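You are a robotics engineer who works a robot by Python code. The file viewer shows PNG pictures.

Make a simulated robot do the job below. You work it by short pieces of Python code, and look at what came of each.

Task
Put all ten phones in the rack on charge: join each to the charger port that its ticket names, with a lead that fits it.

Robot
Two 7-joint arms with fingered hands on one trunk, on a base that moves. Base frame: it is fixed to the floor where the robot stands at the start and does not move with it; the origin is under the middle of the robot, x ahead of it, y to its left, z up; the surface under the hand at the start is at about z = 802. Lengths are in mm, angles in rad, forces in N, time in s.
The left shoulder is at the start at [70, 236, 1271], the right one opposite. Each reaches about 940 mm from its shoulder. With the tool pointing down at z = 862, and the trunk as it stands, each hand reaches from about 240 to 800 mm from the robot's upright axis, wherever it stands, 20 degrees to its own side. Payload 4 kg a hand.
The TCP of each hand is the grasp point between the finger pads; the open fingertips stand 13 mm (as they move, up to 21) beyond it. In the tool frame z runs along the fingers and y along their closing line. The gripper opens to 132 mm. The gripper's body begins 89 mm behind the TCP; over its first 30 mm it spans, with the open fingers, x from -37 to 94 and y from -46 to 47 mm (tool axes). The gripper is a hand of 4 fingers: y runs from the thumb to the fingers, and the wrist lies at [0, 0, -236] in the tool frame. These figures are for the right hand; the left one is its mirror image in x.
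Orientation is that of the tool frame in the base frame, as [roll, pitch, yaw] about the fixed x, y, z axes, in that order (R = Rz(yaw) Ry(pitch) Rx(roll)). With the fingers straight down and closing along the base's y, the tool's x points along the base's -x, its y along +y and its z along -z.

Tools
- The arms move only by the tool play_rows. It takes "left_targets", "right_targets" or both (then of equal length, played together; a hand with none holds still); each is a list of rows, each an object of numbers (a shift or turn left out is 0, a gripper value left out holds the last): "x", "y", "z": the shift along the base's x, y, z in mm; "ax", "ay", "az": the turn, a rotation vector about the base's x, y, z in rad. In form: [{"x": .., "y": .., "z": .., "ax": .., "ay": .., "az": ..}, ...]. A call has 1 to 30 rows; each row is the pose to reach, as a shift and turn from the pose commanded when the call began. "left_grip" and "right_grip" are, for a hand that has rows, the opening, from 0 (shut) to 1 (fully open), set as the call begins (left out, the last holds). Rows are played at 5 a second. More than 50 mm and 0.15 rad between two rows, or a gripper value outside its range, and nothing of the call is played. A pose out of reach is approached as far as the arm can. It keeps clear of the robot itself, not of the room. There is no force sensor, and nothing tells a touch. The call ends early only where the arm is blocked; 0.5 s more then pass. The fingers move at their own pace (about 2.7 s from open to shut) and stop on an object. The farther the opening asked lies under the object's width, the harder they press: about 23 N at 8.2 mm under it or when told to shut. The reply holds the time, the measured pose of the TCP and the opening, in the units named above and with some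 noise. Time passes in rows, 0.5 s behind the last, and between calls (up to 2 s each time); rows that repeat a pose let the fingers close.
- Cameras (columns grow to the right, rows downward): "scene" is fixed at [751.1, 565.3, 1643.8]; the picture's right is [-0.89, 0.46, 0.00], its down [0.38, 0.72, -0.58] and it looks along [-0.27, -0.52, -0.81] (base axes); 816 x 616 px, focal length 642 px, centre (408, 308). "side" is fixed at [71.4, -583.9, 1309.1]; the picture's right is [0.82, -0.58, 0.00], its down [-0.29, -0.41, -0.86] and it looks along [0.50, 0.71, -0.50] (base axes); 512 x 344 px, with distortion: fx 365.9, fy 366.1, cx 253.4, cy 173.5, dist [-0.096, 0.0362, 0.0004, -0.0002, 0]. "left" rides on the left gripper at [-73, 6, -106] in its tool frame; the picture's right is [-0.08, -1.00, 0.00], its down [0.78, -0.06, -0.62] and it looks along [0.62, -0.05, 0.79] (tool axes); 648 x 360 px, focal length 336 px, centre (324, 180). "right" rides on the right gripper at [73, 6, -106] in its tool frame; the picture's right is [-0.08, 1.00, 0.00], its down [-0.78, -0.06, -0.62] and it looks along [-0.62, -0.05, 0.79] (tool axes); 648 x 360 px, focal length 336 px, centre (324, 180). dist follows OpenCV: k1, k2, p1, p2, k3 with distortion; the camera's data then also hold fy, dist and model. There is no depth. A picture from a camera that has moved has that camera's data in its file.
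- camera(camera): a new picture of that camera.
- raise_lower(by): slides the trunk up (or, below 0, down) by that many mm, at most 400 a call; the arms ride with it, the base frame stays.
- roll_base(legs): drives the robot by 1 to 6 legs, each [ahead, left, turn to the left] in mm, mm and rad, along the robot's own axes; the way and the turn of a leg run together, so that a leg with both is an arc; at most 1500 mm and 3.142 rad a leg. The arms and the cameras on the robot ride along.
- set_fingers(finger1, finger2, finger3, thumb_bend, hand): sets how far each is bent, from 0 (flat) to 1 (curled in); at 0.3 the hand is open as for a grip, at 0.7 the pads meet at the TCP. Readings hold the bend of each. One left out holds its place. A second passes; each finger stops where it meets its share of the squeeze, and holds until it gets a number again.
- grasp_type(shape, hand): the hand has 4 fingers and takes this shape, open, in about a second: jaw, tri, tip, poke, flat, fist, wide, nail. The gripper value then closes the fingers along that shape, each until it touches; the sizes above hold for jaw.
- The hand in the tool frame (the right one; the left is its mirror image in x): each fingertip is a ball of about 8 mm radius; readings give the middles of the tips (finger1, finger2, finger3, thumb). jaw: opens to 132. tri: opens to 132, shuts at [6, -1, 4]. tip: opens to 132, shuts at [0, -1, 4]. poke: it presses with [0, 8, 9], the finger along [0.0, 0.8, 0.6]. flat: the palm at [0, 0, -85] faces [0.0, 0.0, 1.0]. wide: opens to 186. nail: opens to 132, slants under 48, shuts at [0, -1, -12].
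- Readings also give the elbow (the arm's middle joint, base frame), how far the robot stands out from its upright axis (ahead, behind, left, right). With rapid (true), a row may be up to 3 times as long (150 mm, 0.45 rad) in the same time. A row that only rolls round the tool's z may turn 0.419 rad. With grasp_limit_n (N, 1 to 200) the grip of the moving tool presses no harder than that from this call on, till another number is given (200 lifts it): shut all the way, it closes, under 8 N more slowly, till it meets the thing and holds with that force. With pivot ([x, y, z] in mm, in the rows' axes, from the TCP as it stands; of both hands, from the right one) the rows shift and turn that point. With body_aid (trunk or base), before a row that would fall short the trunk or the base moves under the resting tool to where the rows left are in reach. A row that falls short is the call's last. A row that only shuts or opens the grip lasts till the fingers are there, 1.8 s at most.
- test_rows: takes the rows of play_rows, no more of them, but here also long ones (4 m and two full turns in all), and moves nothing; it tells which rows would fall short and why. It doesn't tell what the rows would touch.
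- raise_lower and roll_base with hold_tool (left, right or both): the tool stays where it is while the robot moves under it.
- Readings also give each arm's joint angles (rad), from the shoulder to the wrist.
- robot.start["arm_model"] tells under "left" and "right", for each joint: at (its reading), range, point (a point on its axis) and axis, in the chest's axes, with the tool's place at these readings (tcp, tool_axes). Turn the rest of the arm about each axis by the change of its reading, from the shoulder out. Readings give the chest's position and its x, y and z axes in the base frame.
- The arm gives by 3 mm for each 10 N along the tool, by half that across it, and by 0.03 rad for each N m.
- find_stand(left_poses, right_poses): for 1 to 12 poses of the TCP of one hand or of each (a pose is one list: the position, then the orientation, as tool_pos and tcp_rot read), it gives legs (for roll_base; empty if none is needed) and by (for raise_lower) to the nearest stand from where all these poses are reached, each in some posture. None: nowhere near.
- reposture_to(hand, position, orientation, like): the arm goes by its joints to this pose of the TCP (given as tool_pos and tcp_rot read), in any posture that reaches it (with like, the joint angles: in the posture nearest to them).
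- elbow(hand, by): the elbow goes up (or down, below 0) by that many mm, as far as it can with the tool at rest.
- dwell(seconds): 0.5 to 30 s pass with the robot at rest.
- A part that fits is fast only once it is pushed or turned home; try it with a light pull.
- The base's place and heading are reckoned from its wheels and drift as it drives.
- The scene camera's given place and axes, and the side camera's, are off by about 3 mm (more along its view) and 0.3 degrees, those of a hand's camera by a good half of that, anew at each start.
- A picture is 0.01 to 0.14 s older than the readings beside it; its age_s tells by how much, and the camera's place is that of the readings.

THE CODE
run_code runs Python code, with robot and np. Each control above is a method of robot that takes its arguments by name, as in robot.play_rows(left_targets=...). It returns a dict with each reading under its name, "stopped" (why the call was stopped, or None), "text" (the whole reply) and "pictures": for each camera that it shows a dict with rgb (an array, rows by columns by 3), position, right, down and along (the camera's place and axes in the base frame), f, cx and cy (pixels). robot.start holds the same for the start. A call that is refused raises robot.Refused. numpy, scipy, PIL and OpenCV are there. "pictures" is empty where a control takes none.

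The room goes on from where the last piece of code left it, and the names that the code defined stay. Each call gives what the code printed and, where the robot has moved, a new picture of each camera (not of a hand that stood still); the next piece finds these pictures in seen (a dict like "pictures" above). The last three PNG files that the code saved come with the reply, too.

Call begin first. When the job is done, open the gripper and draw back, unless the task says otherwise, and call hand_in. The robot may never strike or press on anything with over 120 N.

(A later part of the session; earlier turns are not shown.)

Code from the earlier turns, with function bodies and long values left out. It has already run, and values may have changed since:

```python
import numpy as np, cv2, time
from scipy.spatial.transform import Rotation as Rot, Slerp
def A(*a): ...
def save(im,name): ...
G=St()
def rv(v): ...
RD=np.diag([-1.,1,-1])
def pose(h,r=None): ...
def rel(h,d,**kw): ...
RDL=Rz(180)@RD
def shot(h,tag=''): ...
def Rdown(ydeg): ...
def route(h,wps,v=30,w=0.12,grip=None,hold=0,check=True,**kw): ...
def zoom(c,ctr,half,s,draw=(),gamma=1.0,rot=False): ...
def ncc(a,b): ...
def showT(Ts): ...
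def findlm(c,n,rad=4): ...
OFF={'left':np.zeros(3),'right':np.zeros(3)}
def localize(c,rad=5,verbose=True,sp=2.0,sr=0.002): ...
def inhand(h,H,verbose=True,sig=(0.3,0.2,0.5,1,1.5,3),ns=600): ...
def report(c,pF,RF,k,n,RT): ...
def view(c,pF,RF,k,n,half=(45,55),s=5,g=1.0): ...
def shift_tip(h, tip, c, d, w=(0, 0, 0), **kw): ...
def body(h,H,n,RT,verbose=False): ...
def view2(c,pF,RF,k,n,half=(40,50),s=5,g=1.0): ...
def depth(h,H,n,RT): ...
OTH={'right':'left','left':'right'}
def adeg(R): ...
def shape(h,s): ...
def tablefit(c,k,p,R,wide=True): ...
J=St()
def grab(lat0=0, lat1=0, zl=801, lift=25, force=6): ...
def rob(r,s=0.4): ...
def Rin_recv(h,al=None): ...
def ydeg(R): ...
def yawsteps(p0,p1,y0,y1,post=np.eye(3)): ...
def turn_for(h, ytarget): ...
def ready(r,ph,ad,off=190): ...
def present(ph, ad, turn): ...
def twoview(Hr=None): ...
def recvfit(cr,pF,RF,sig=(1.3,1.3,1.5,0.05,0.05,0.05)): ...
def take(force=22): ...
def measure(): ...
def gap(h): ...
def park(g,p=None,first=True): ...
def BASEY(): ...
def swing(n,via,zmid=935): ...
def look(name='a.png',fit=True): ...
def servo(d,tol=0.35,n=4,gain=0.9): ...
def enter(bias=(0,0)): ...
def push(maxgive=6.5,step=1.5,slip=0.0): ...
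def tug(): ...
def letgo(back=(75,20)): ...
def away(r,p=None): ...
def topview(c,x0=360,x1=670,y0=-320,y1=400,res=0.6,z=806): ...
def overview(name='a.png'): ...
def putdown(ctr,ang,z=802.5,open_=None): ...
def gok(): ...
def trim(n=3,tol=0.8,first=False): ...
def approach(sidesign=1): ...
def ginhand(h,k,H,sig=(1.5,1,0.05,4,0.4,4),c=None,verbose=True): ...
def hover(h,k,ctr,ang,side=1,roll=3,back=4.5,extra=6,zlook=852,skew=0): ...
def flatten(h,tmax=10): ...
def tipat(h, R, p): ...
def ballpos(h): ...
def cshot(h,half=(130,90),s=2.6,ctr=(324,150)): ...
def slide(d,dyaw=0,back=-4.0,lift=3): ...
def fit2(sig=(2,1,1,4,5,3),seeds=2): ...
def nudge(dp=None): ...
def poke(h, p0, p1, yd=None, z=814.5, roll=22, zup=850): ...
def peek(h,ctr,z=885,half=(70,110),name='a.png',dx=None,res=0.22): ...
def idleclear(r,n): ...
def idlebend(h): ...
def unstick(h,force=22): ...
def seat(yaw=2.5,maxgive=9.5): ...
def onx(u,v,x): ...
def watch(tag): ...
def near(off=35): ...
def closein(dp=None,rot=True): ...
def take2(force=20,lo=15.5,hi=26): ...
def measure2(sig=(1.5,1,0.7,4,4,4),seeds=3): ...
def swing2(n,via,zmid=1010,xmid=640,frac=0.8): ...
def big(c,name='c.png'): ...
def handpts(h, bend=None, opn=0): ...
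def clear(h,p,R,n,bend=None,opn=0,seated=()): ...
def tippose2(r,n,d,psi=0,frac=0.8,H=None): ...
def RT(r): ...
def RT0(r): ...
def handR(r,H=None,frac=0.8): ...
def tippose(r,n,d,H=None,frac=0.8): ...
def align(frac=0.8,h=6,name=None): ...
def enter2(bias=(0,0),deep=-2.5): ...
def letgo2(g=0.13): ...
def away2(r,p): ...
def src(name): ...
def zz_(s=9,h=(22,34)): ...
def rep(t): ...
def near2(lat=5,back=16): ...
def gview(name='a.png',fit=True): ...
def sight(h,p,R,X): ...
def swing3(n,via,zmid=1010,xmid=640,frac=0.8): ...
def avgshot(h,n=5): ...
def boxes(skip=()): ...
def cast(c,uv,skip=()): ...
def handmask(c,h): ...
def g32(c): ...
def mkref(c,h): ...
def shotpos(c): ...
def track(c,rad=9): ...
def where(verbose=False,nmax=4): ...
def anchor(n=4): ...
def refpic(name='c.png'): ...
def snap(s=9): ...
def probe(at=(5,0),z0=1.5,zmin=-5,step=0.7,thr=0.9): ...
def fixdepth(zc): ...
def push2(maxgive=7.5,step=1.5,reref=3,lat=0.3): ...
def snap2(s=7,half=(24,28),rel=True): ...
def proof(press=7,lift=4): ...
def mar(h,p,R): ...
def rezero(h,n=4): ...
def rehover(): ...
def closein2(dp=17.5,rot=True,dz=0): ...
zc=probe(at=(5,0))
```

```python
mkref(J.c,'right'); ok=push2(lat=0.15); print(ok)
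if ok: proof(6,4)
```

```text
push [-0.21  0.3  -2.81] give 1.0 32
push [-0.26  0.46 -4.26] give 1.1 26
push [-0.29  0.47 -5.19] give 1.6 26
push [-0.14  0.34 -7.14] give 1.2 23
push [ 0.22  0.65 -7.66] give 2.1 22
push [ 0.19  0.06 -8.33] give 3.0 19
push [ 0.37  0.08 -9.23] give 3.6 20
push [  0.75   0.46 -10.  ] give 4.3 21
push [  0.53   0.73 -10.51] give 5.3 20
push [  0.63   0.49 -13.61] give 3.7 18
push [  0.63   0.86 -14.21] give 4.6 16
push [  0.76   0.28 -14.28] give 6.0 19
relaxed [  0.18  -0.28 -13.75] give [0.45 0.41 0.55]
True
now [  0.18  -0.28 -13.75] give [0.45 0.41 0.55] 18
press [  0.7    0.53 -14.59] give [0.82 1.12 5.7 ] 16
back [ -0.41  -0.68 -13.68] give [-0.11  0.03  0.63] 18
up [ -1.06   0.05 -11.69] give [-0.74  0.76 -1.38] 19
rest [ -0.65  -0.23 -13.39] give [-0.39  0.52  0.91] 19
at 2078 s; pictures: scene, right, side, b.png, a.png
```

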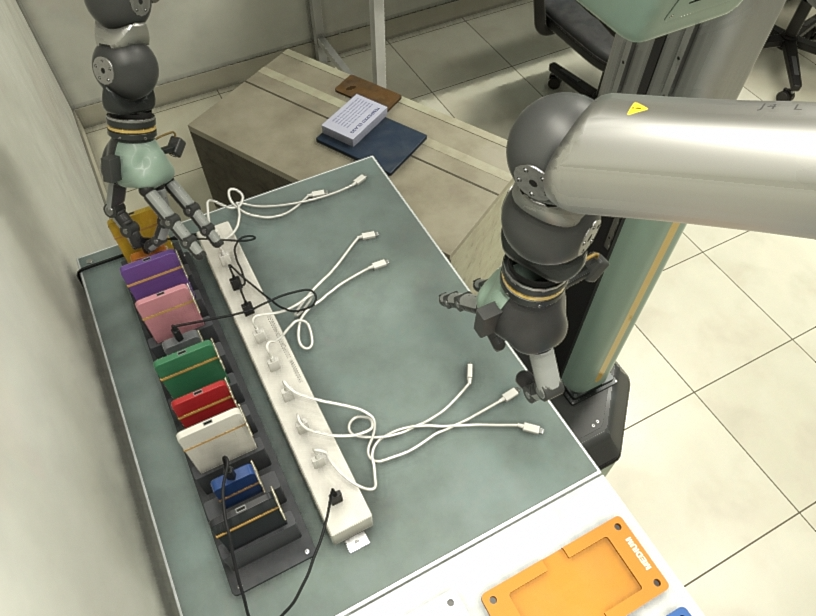

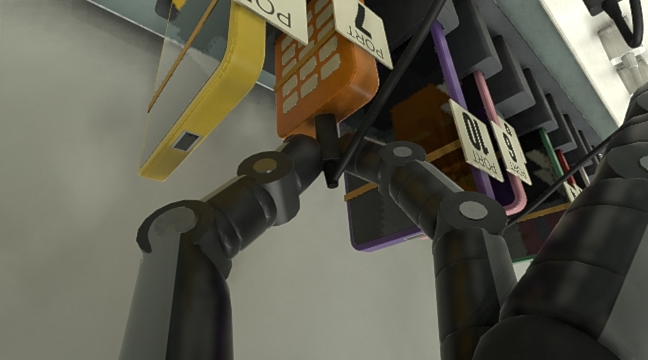

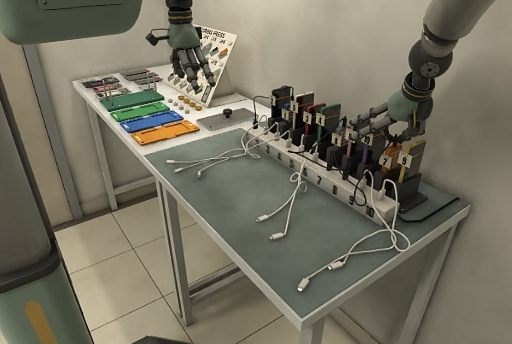

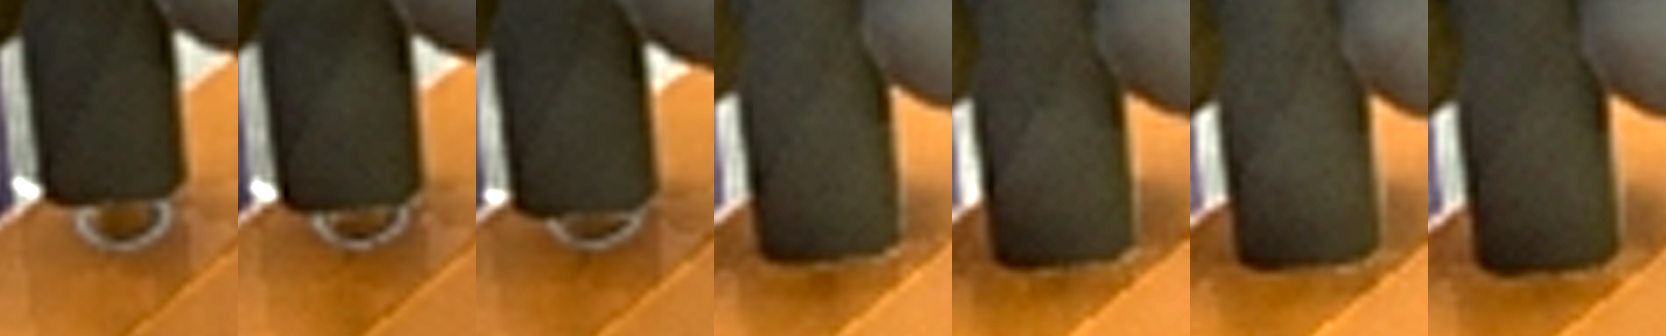

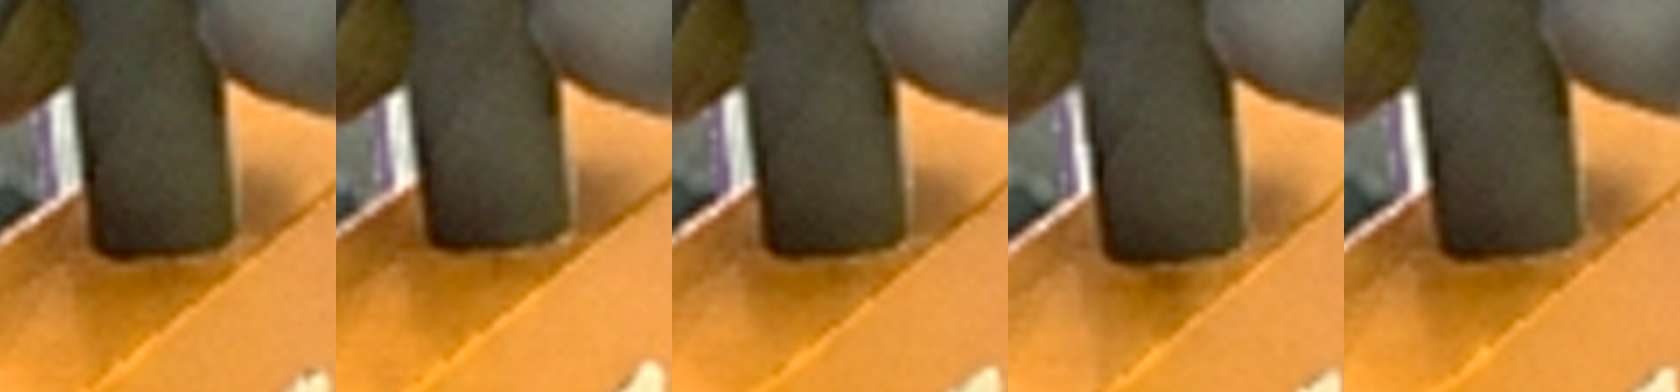

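```python
J.ref=None
letgo2(); 
p0,R0=G.cmd['right']
route('right',[(p0+A(-40,0,35),R0),(A(640,-200,1060),Rdown(110)),(A(500,-330,1040),RD)],v=25,hold=1); rezero('right'); overview()
```

```text
rezero right [0.15 3.95 0.25] [-0.02  0.   -0.03]
at 2089 s; pictures: scene, right, side, c.png, a.png
```

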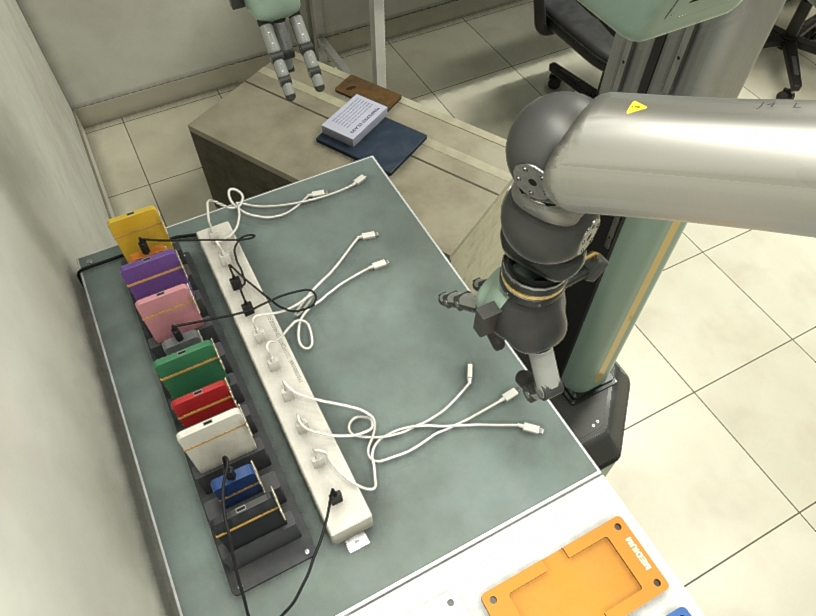

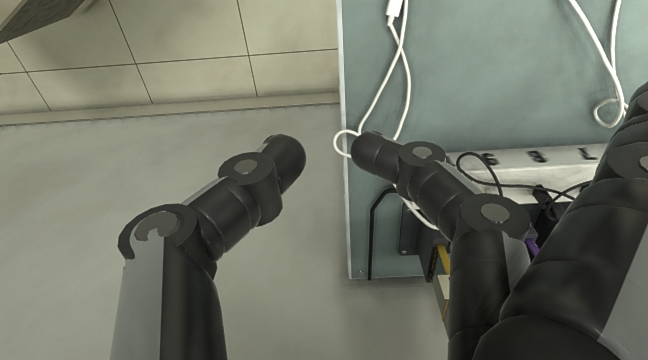

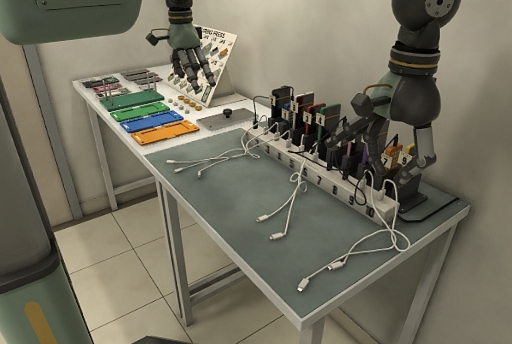

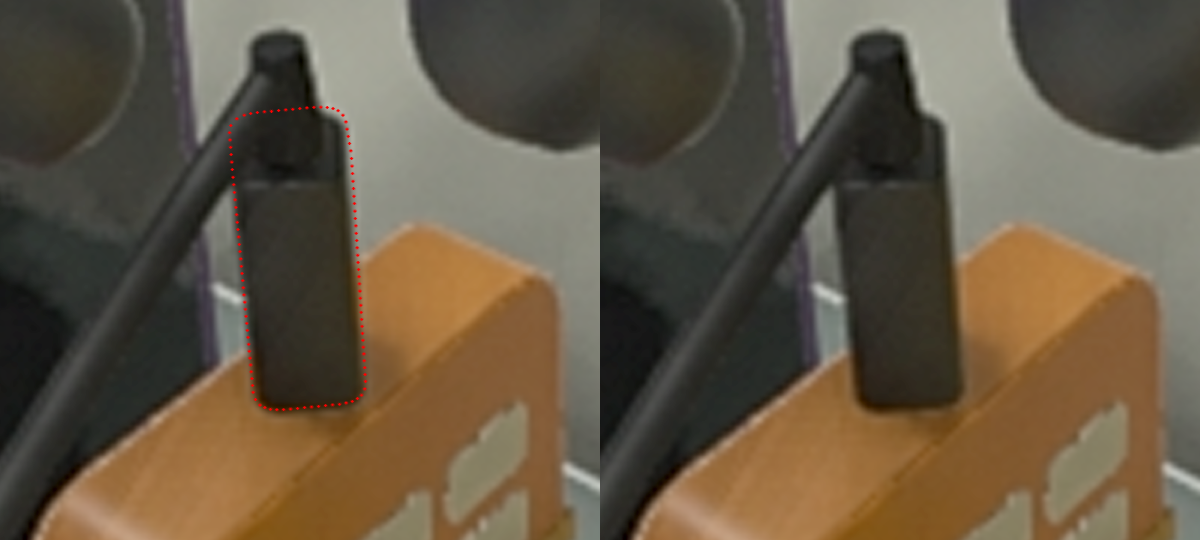

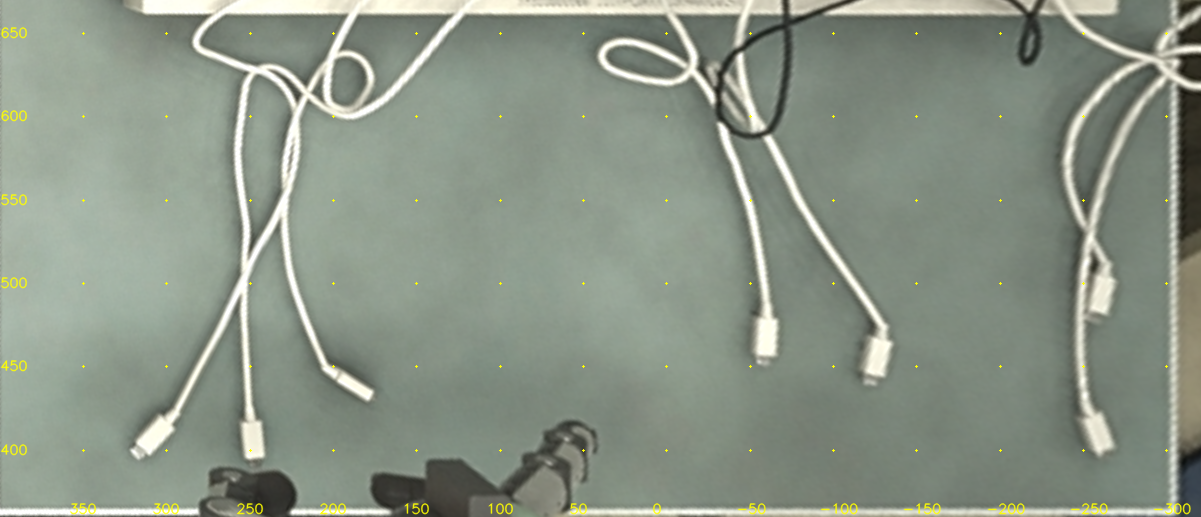

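```python
route('left',[(A(490,40,960),RDL)],v=30)
try: hover('left','c',(454,-128),169,side=1,roll=3,back=5.2,extra=6)
except RuntimeError as e: print(e)
print(J.err)
```

```text
look [ 444.96 -126.65  804.03] 167.09653901708745 6.05
hover [ 446.23 -125.01  804.02] 167.11892967827302 5.51 [-0.88 -1.88  0.01  0.24 -0.04  0.02]
[-0.32  1.41  1.9 ]
at 2097 s; pictures: scene, left, side, a.png
```

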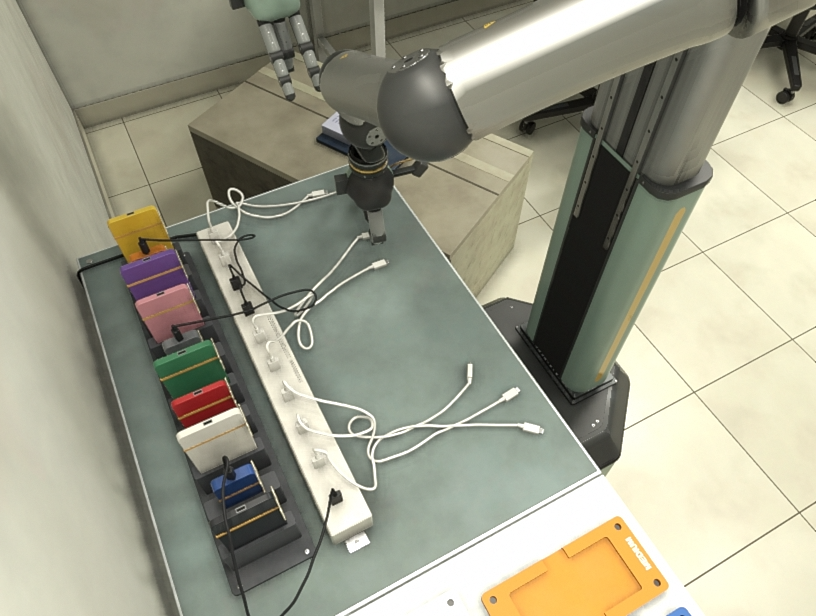

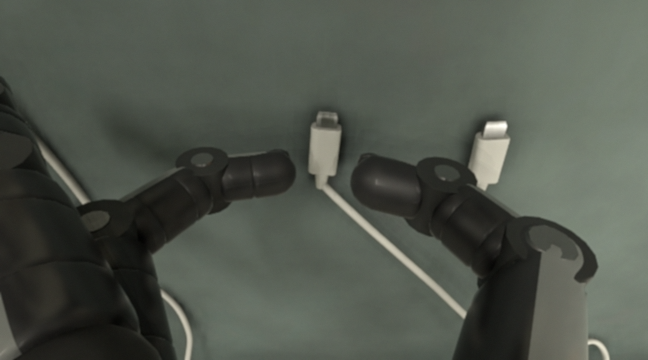

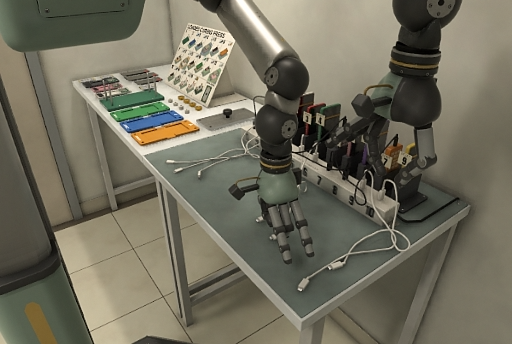

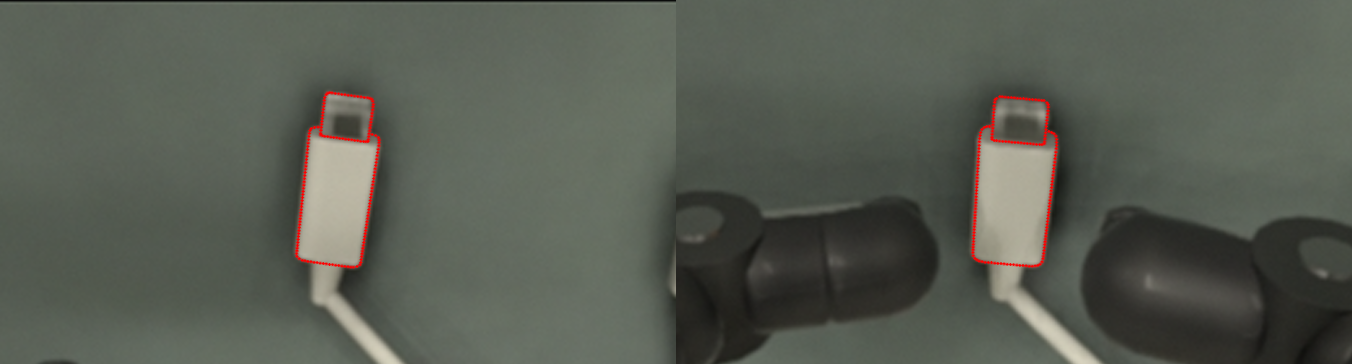

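```python
rehover(); grab(); print(gok())
```

```text
hover [ 445.3  -125.7   804.02] 167.06888470534093 5.62 [ 0.76  0.89  0.    0.48 -0.09 -0.05]
err [-0.6   0.97  1.  ]
landed z 801.1
closed 8.0 z 801.4
in giver [-5.15 -0.93 -1.48] rot [0.8  0.14 0.06] 3.97 w 7.1
True
at 2105 s; pictures: scene, left, side, a.png, b.png
```

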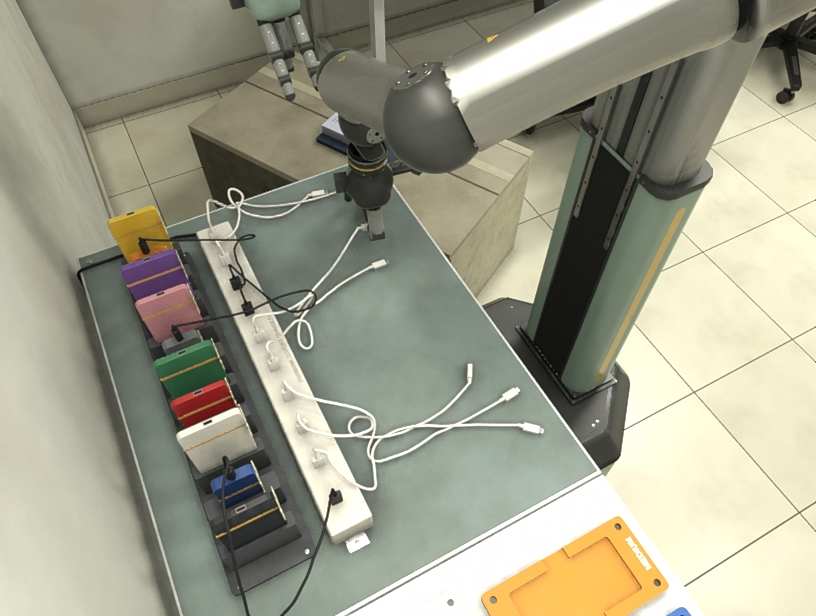

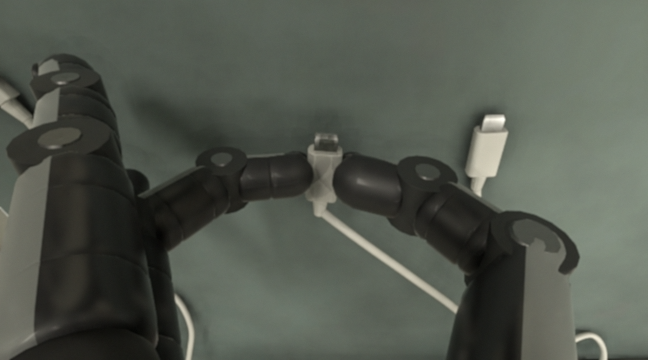

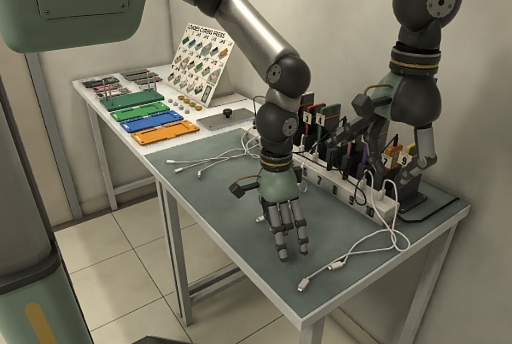

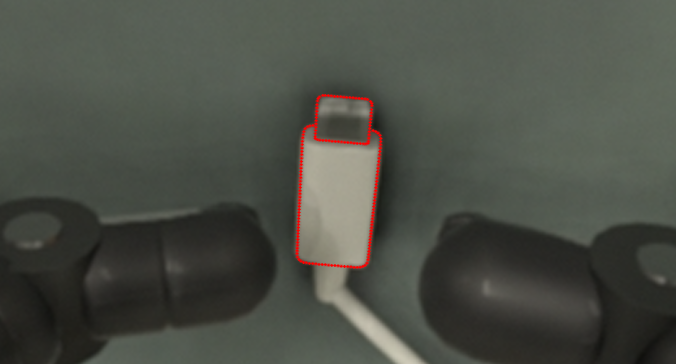

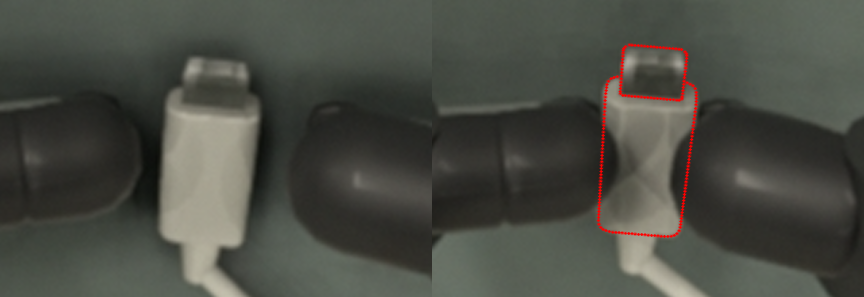

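```python
ph=(470,-25,940)
present(ph,55,-1)
ready('right',ph,55)
gview(); print(G.last['left_width'])
```

```text
in giver [-5.47 -0.58 -1.47] rot [-1.36  0.03 -0.52] 3.87 w 6.2
6.2
at 2121 s; pictures: scene, right, left, side, a.png
```

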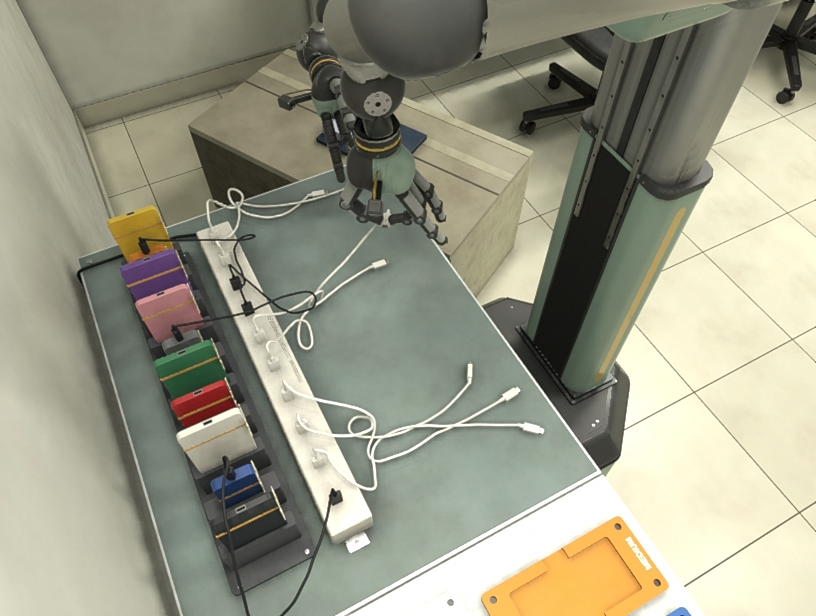

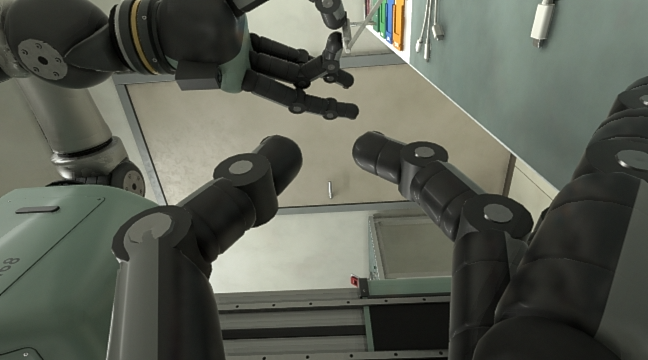

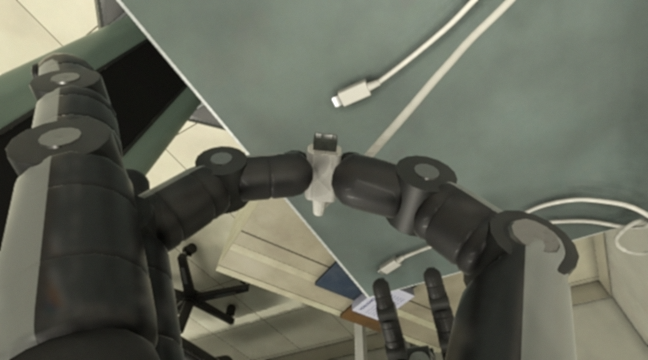

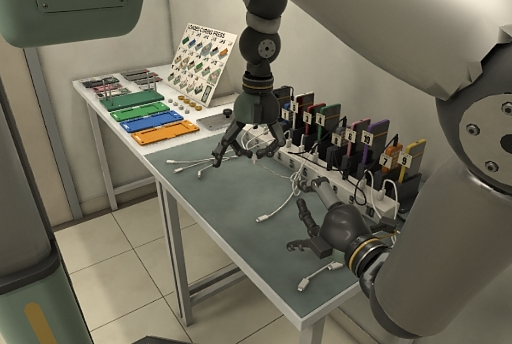

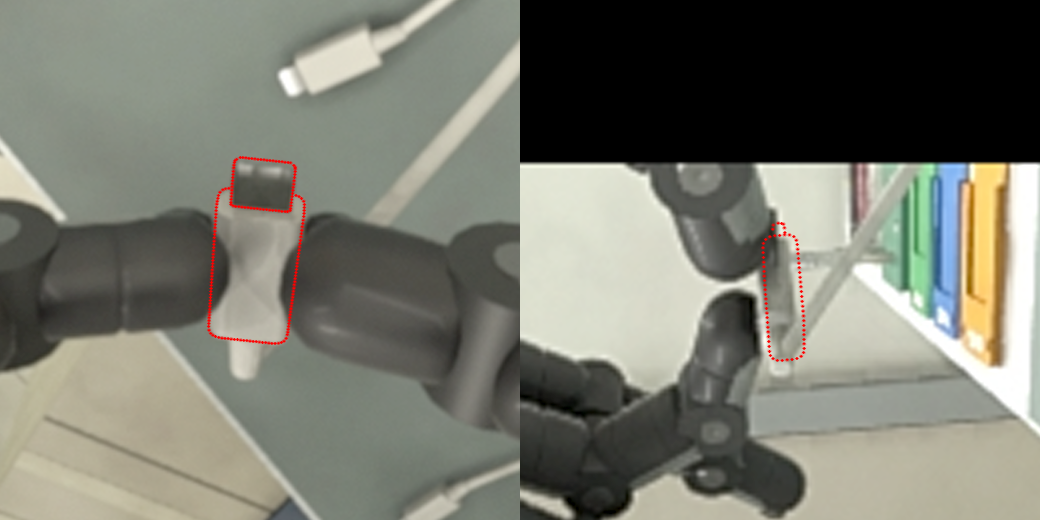

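```python
near2(); fit2(sig=(1.5,1,1,2,4,3))
```

```text
fit2 [ 0.58 -0.09  0.89  0.82 -0.17  0.16  0.55 -0.22  0.23] 4.08 giver [-6.06 -0.61 -2.38] pinch in plug [-35.53   4.38  -0.34] rot [ 0.32 -0.01  0.05]
at 2125 s; pictures: scene, right, side, a.png
```

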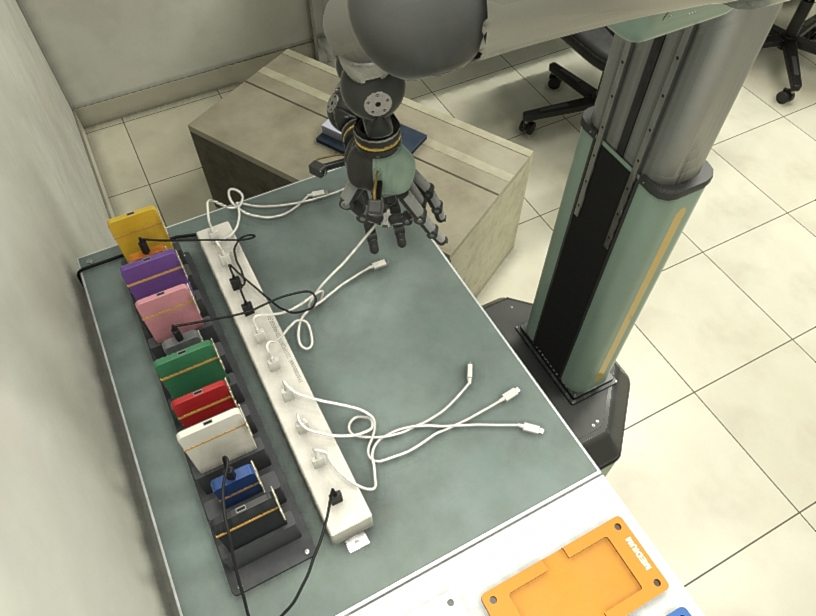

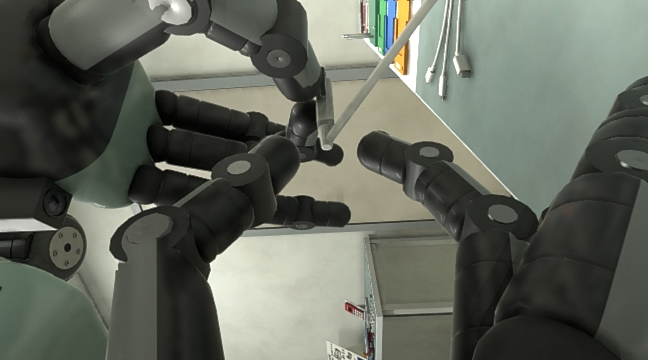

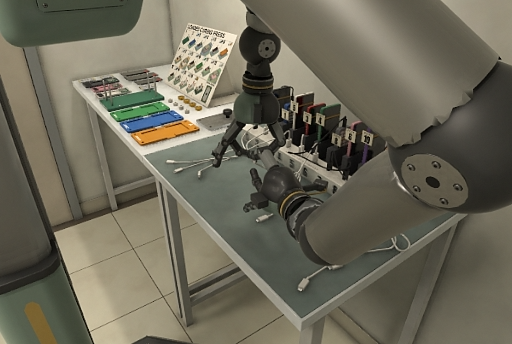

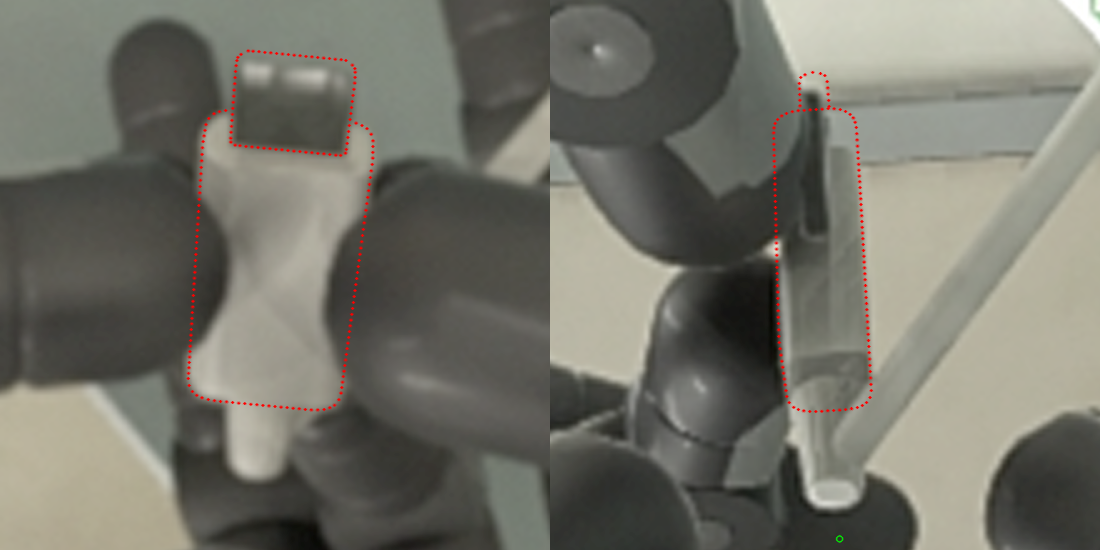

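```python
closein2(20.0,rot=False); fit2(sig=(1.5,1,1,2,4,3))
cr=shot('right'); im=zoom(cr,(324,145),(55,60),8).astype(float); save((np.clip((im-60)/150,0,1)*255).astype(np.uint8),'b.png')
```

```text
closein [15.53 -4.38  0.34]
fit2 [ 0.28 -0.04  0.41 -1.04 -0.31  0.27 -1.26  0.19  0.14] 4.62 giver [-6.33 -0.6  -2.82] pinch in plug [-18.11  -1.03   0.1 ] rot [-0.72 -0.33  0.32]
at 2126 s; pictures: scene, right, side, a.png, b.png
```

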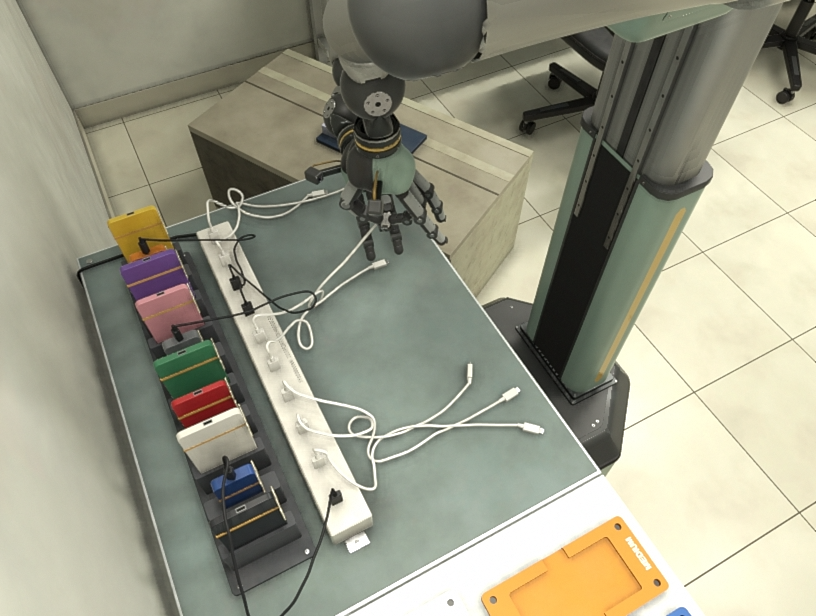

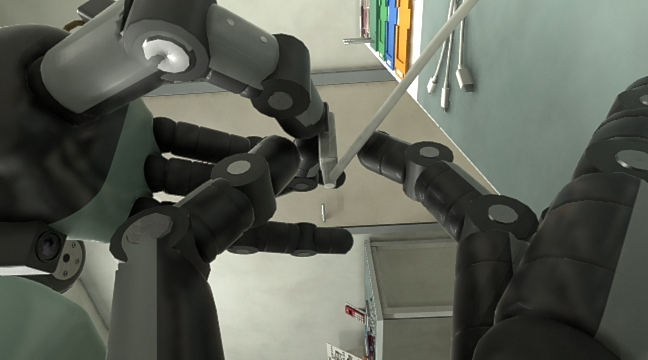

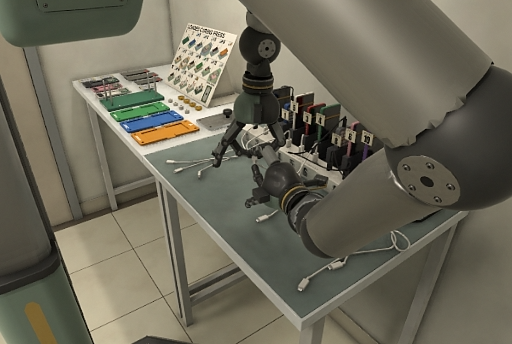

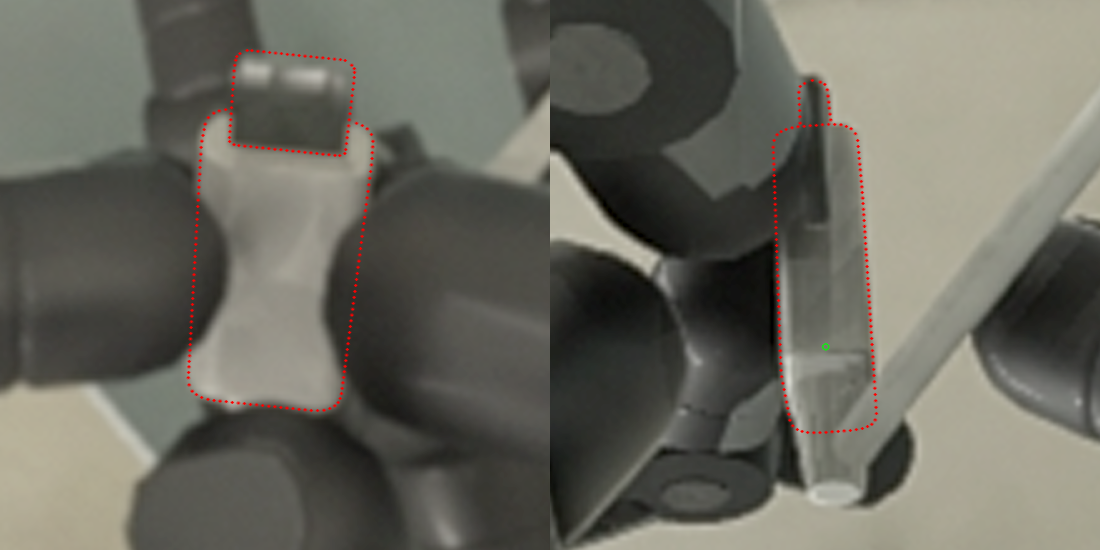

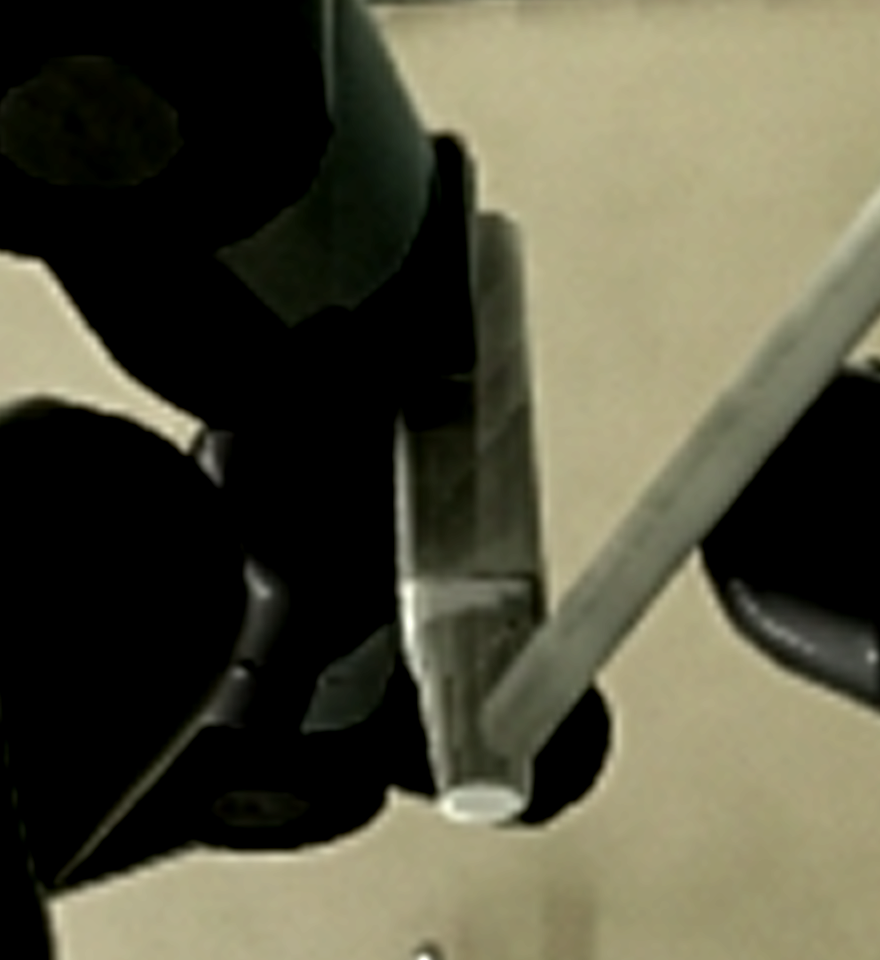

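```python
def trim(dp=17.6):
    r=OTH[J.h]; d=np.clip(A(-dp,0,0)-J.pin,-2,2); d[2]*=0.5; rel(r,J.RFh@d,v=2,hold=1); J.Hr['p']=J.Hr['p']-J.Hr['R']@d; print('trim',d)
trim(); take2()
```

```text
trim [ 0.51  1.03 -0.05]
receiver gap 20.2 [[22.7, 84.1, 2.1], [0.7, 8.7, 4.9], [-23.3, 79.2, 2.6], [-0.7, -11.5, 3.8]]
receiver gap 17.4 [[23.0, 88.7, -1.0], [0.7, 8.7, 4.9], [-23.3, 78.4, 2.4], [-0.1, -8.7, 3.5]]
in receiver [17.46  0.8  -0.56] rot [ 4.3  -2.42  0.39] rel [0.13 0.42 0.15] 3.99
at 2136 s; pictures: scene, right, left, side, c.png, b.png
```

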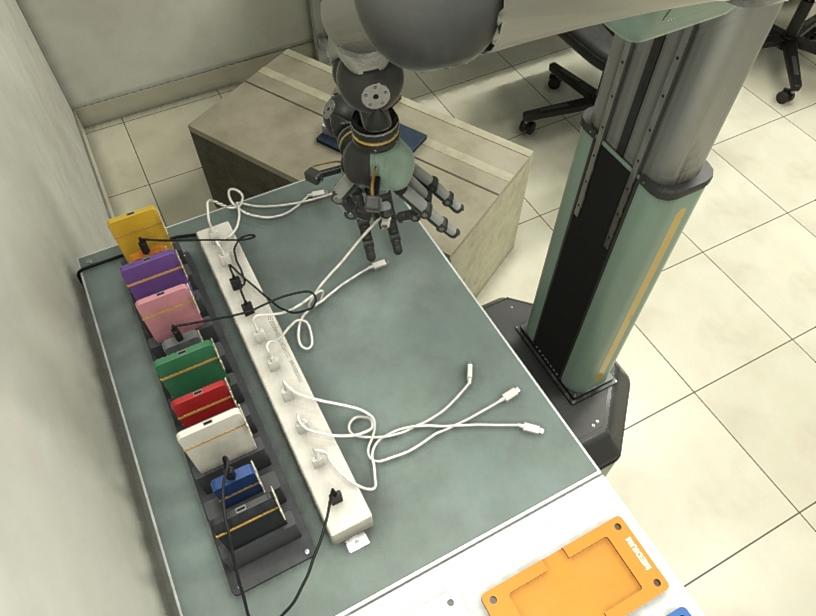

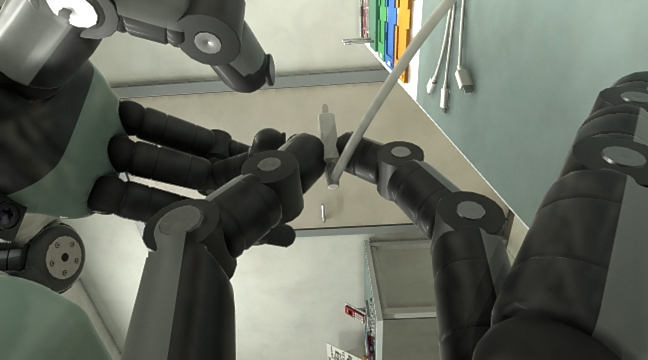

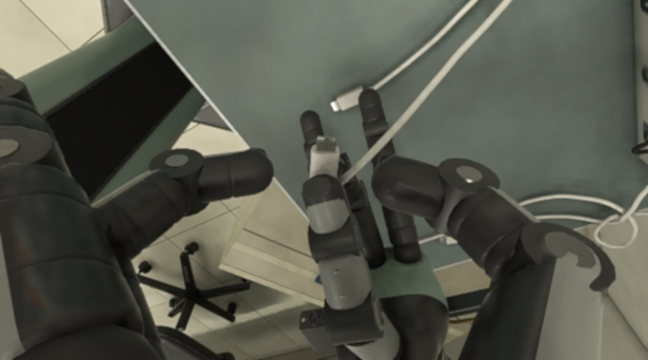

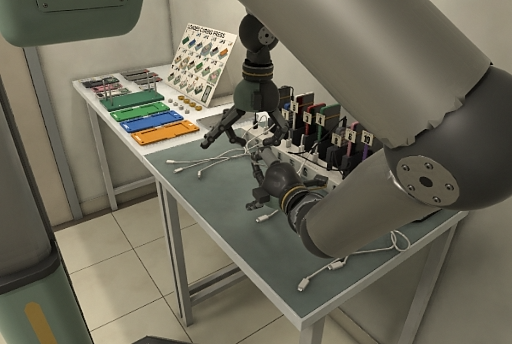

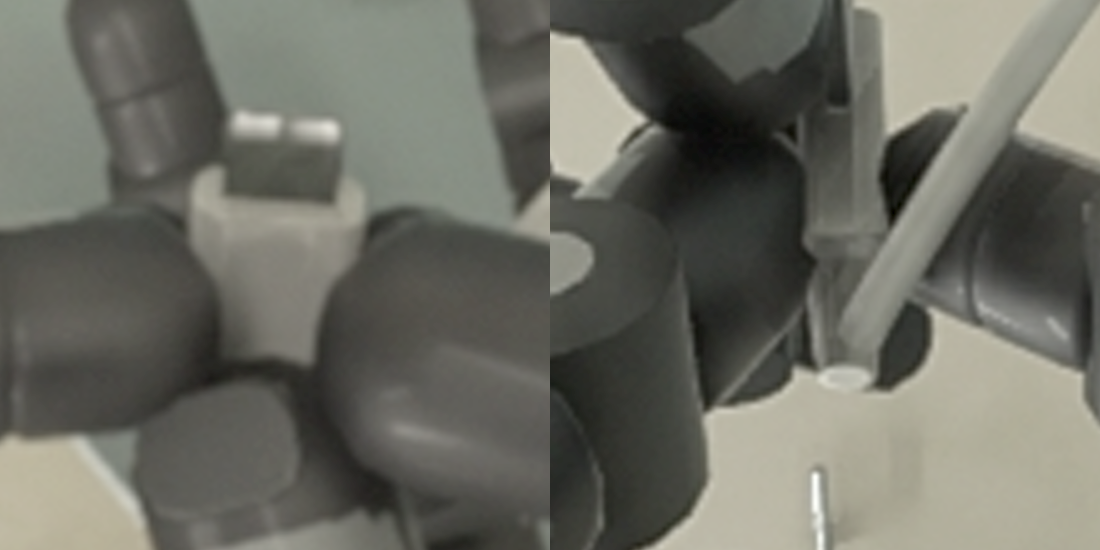

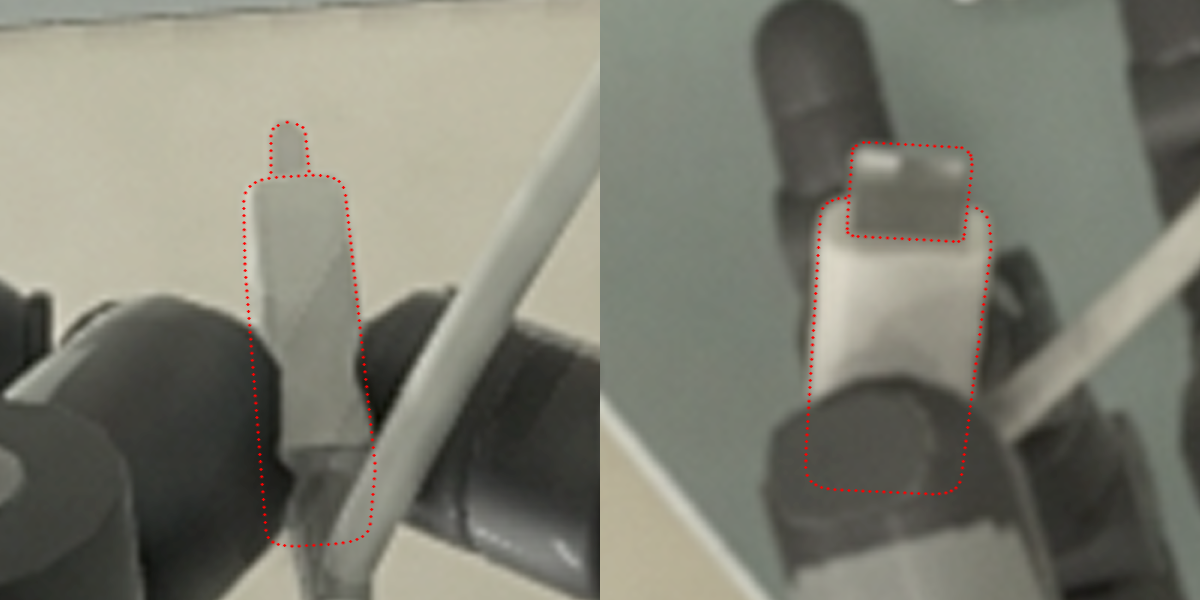

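```python
def setroll(deg):
    r=OTH[J.h]; R0=Rin_recv(r); w=np.degrees(Rot.from_matrix(R0.T@J.H['R']).as_rotvec()); w[0]=deg; J.H=dict(J.H,R=R0@rv(np.radians(w)))
setroll(2.0)
park('left',(480,300,1030))
J.psi=0; J.ref=None; r='right'; n='pink'; J.n=n
p,R=tippose(r,n,(0,0,-7)); print(clear(r,p+OFF[r],R,n,None,0),clear(r,p+OFF[r],R,n,0.02,5),G.last['right_bend'])
swing3('pink',[(-6,0,60),(-2,0,25)])
look(); big(J.c)
```

```text
[(7.0, 'green', 'f1'), (8.7, 'pink', 'f2'), (22.2, 'Tgreen', 'f1')] [(7.8, 'green', 'f1'), (10.8, 'pink', 'thumb'), (20.5, 'purple', 'thumb')] [0.03, 0.69, 0.01, 0.7]
loc purple:0.0 green:0.0 d [ 0.81  3.26 -0.3 ] [-0.05 -0.    0.04]
fit [-0.   -0.   -0.36  0.   -0.96 -0.17] 3.03
tip-socket [-1.17 -0.05 25.4 ] tilt [-1.69  0.15 -0.08]
at 2158 s; pictures: scene, right, left, side, a.png, c.png
```

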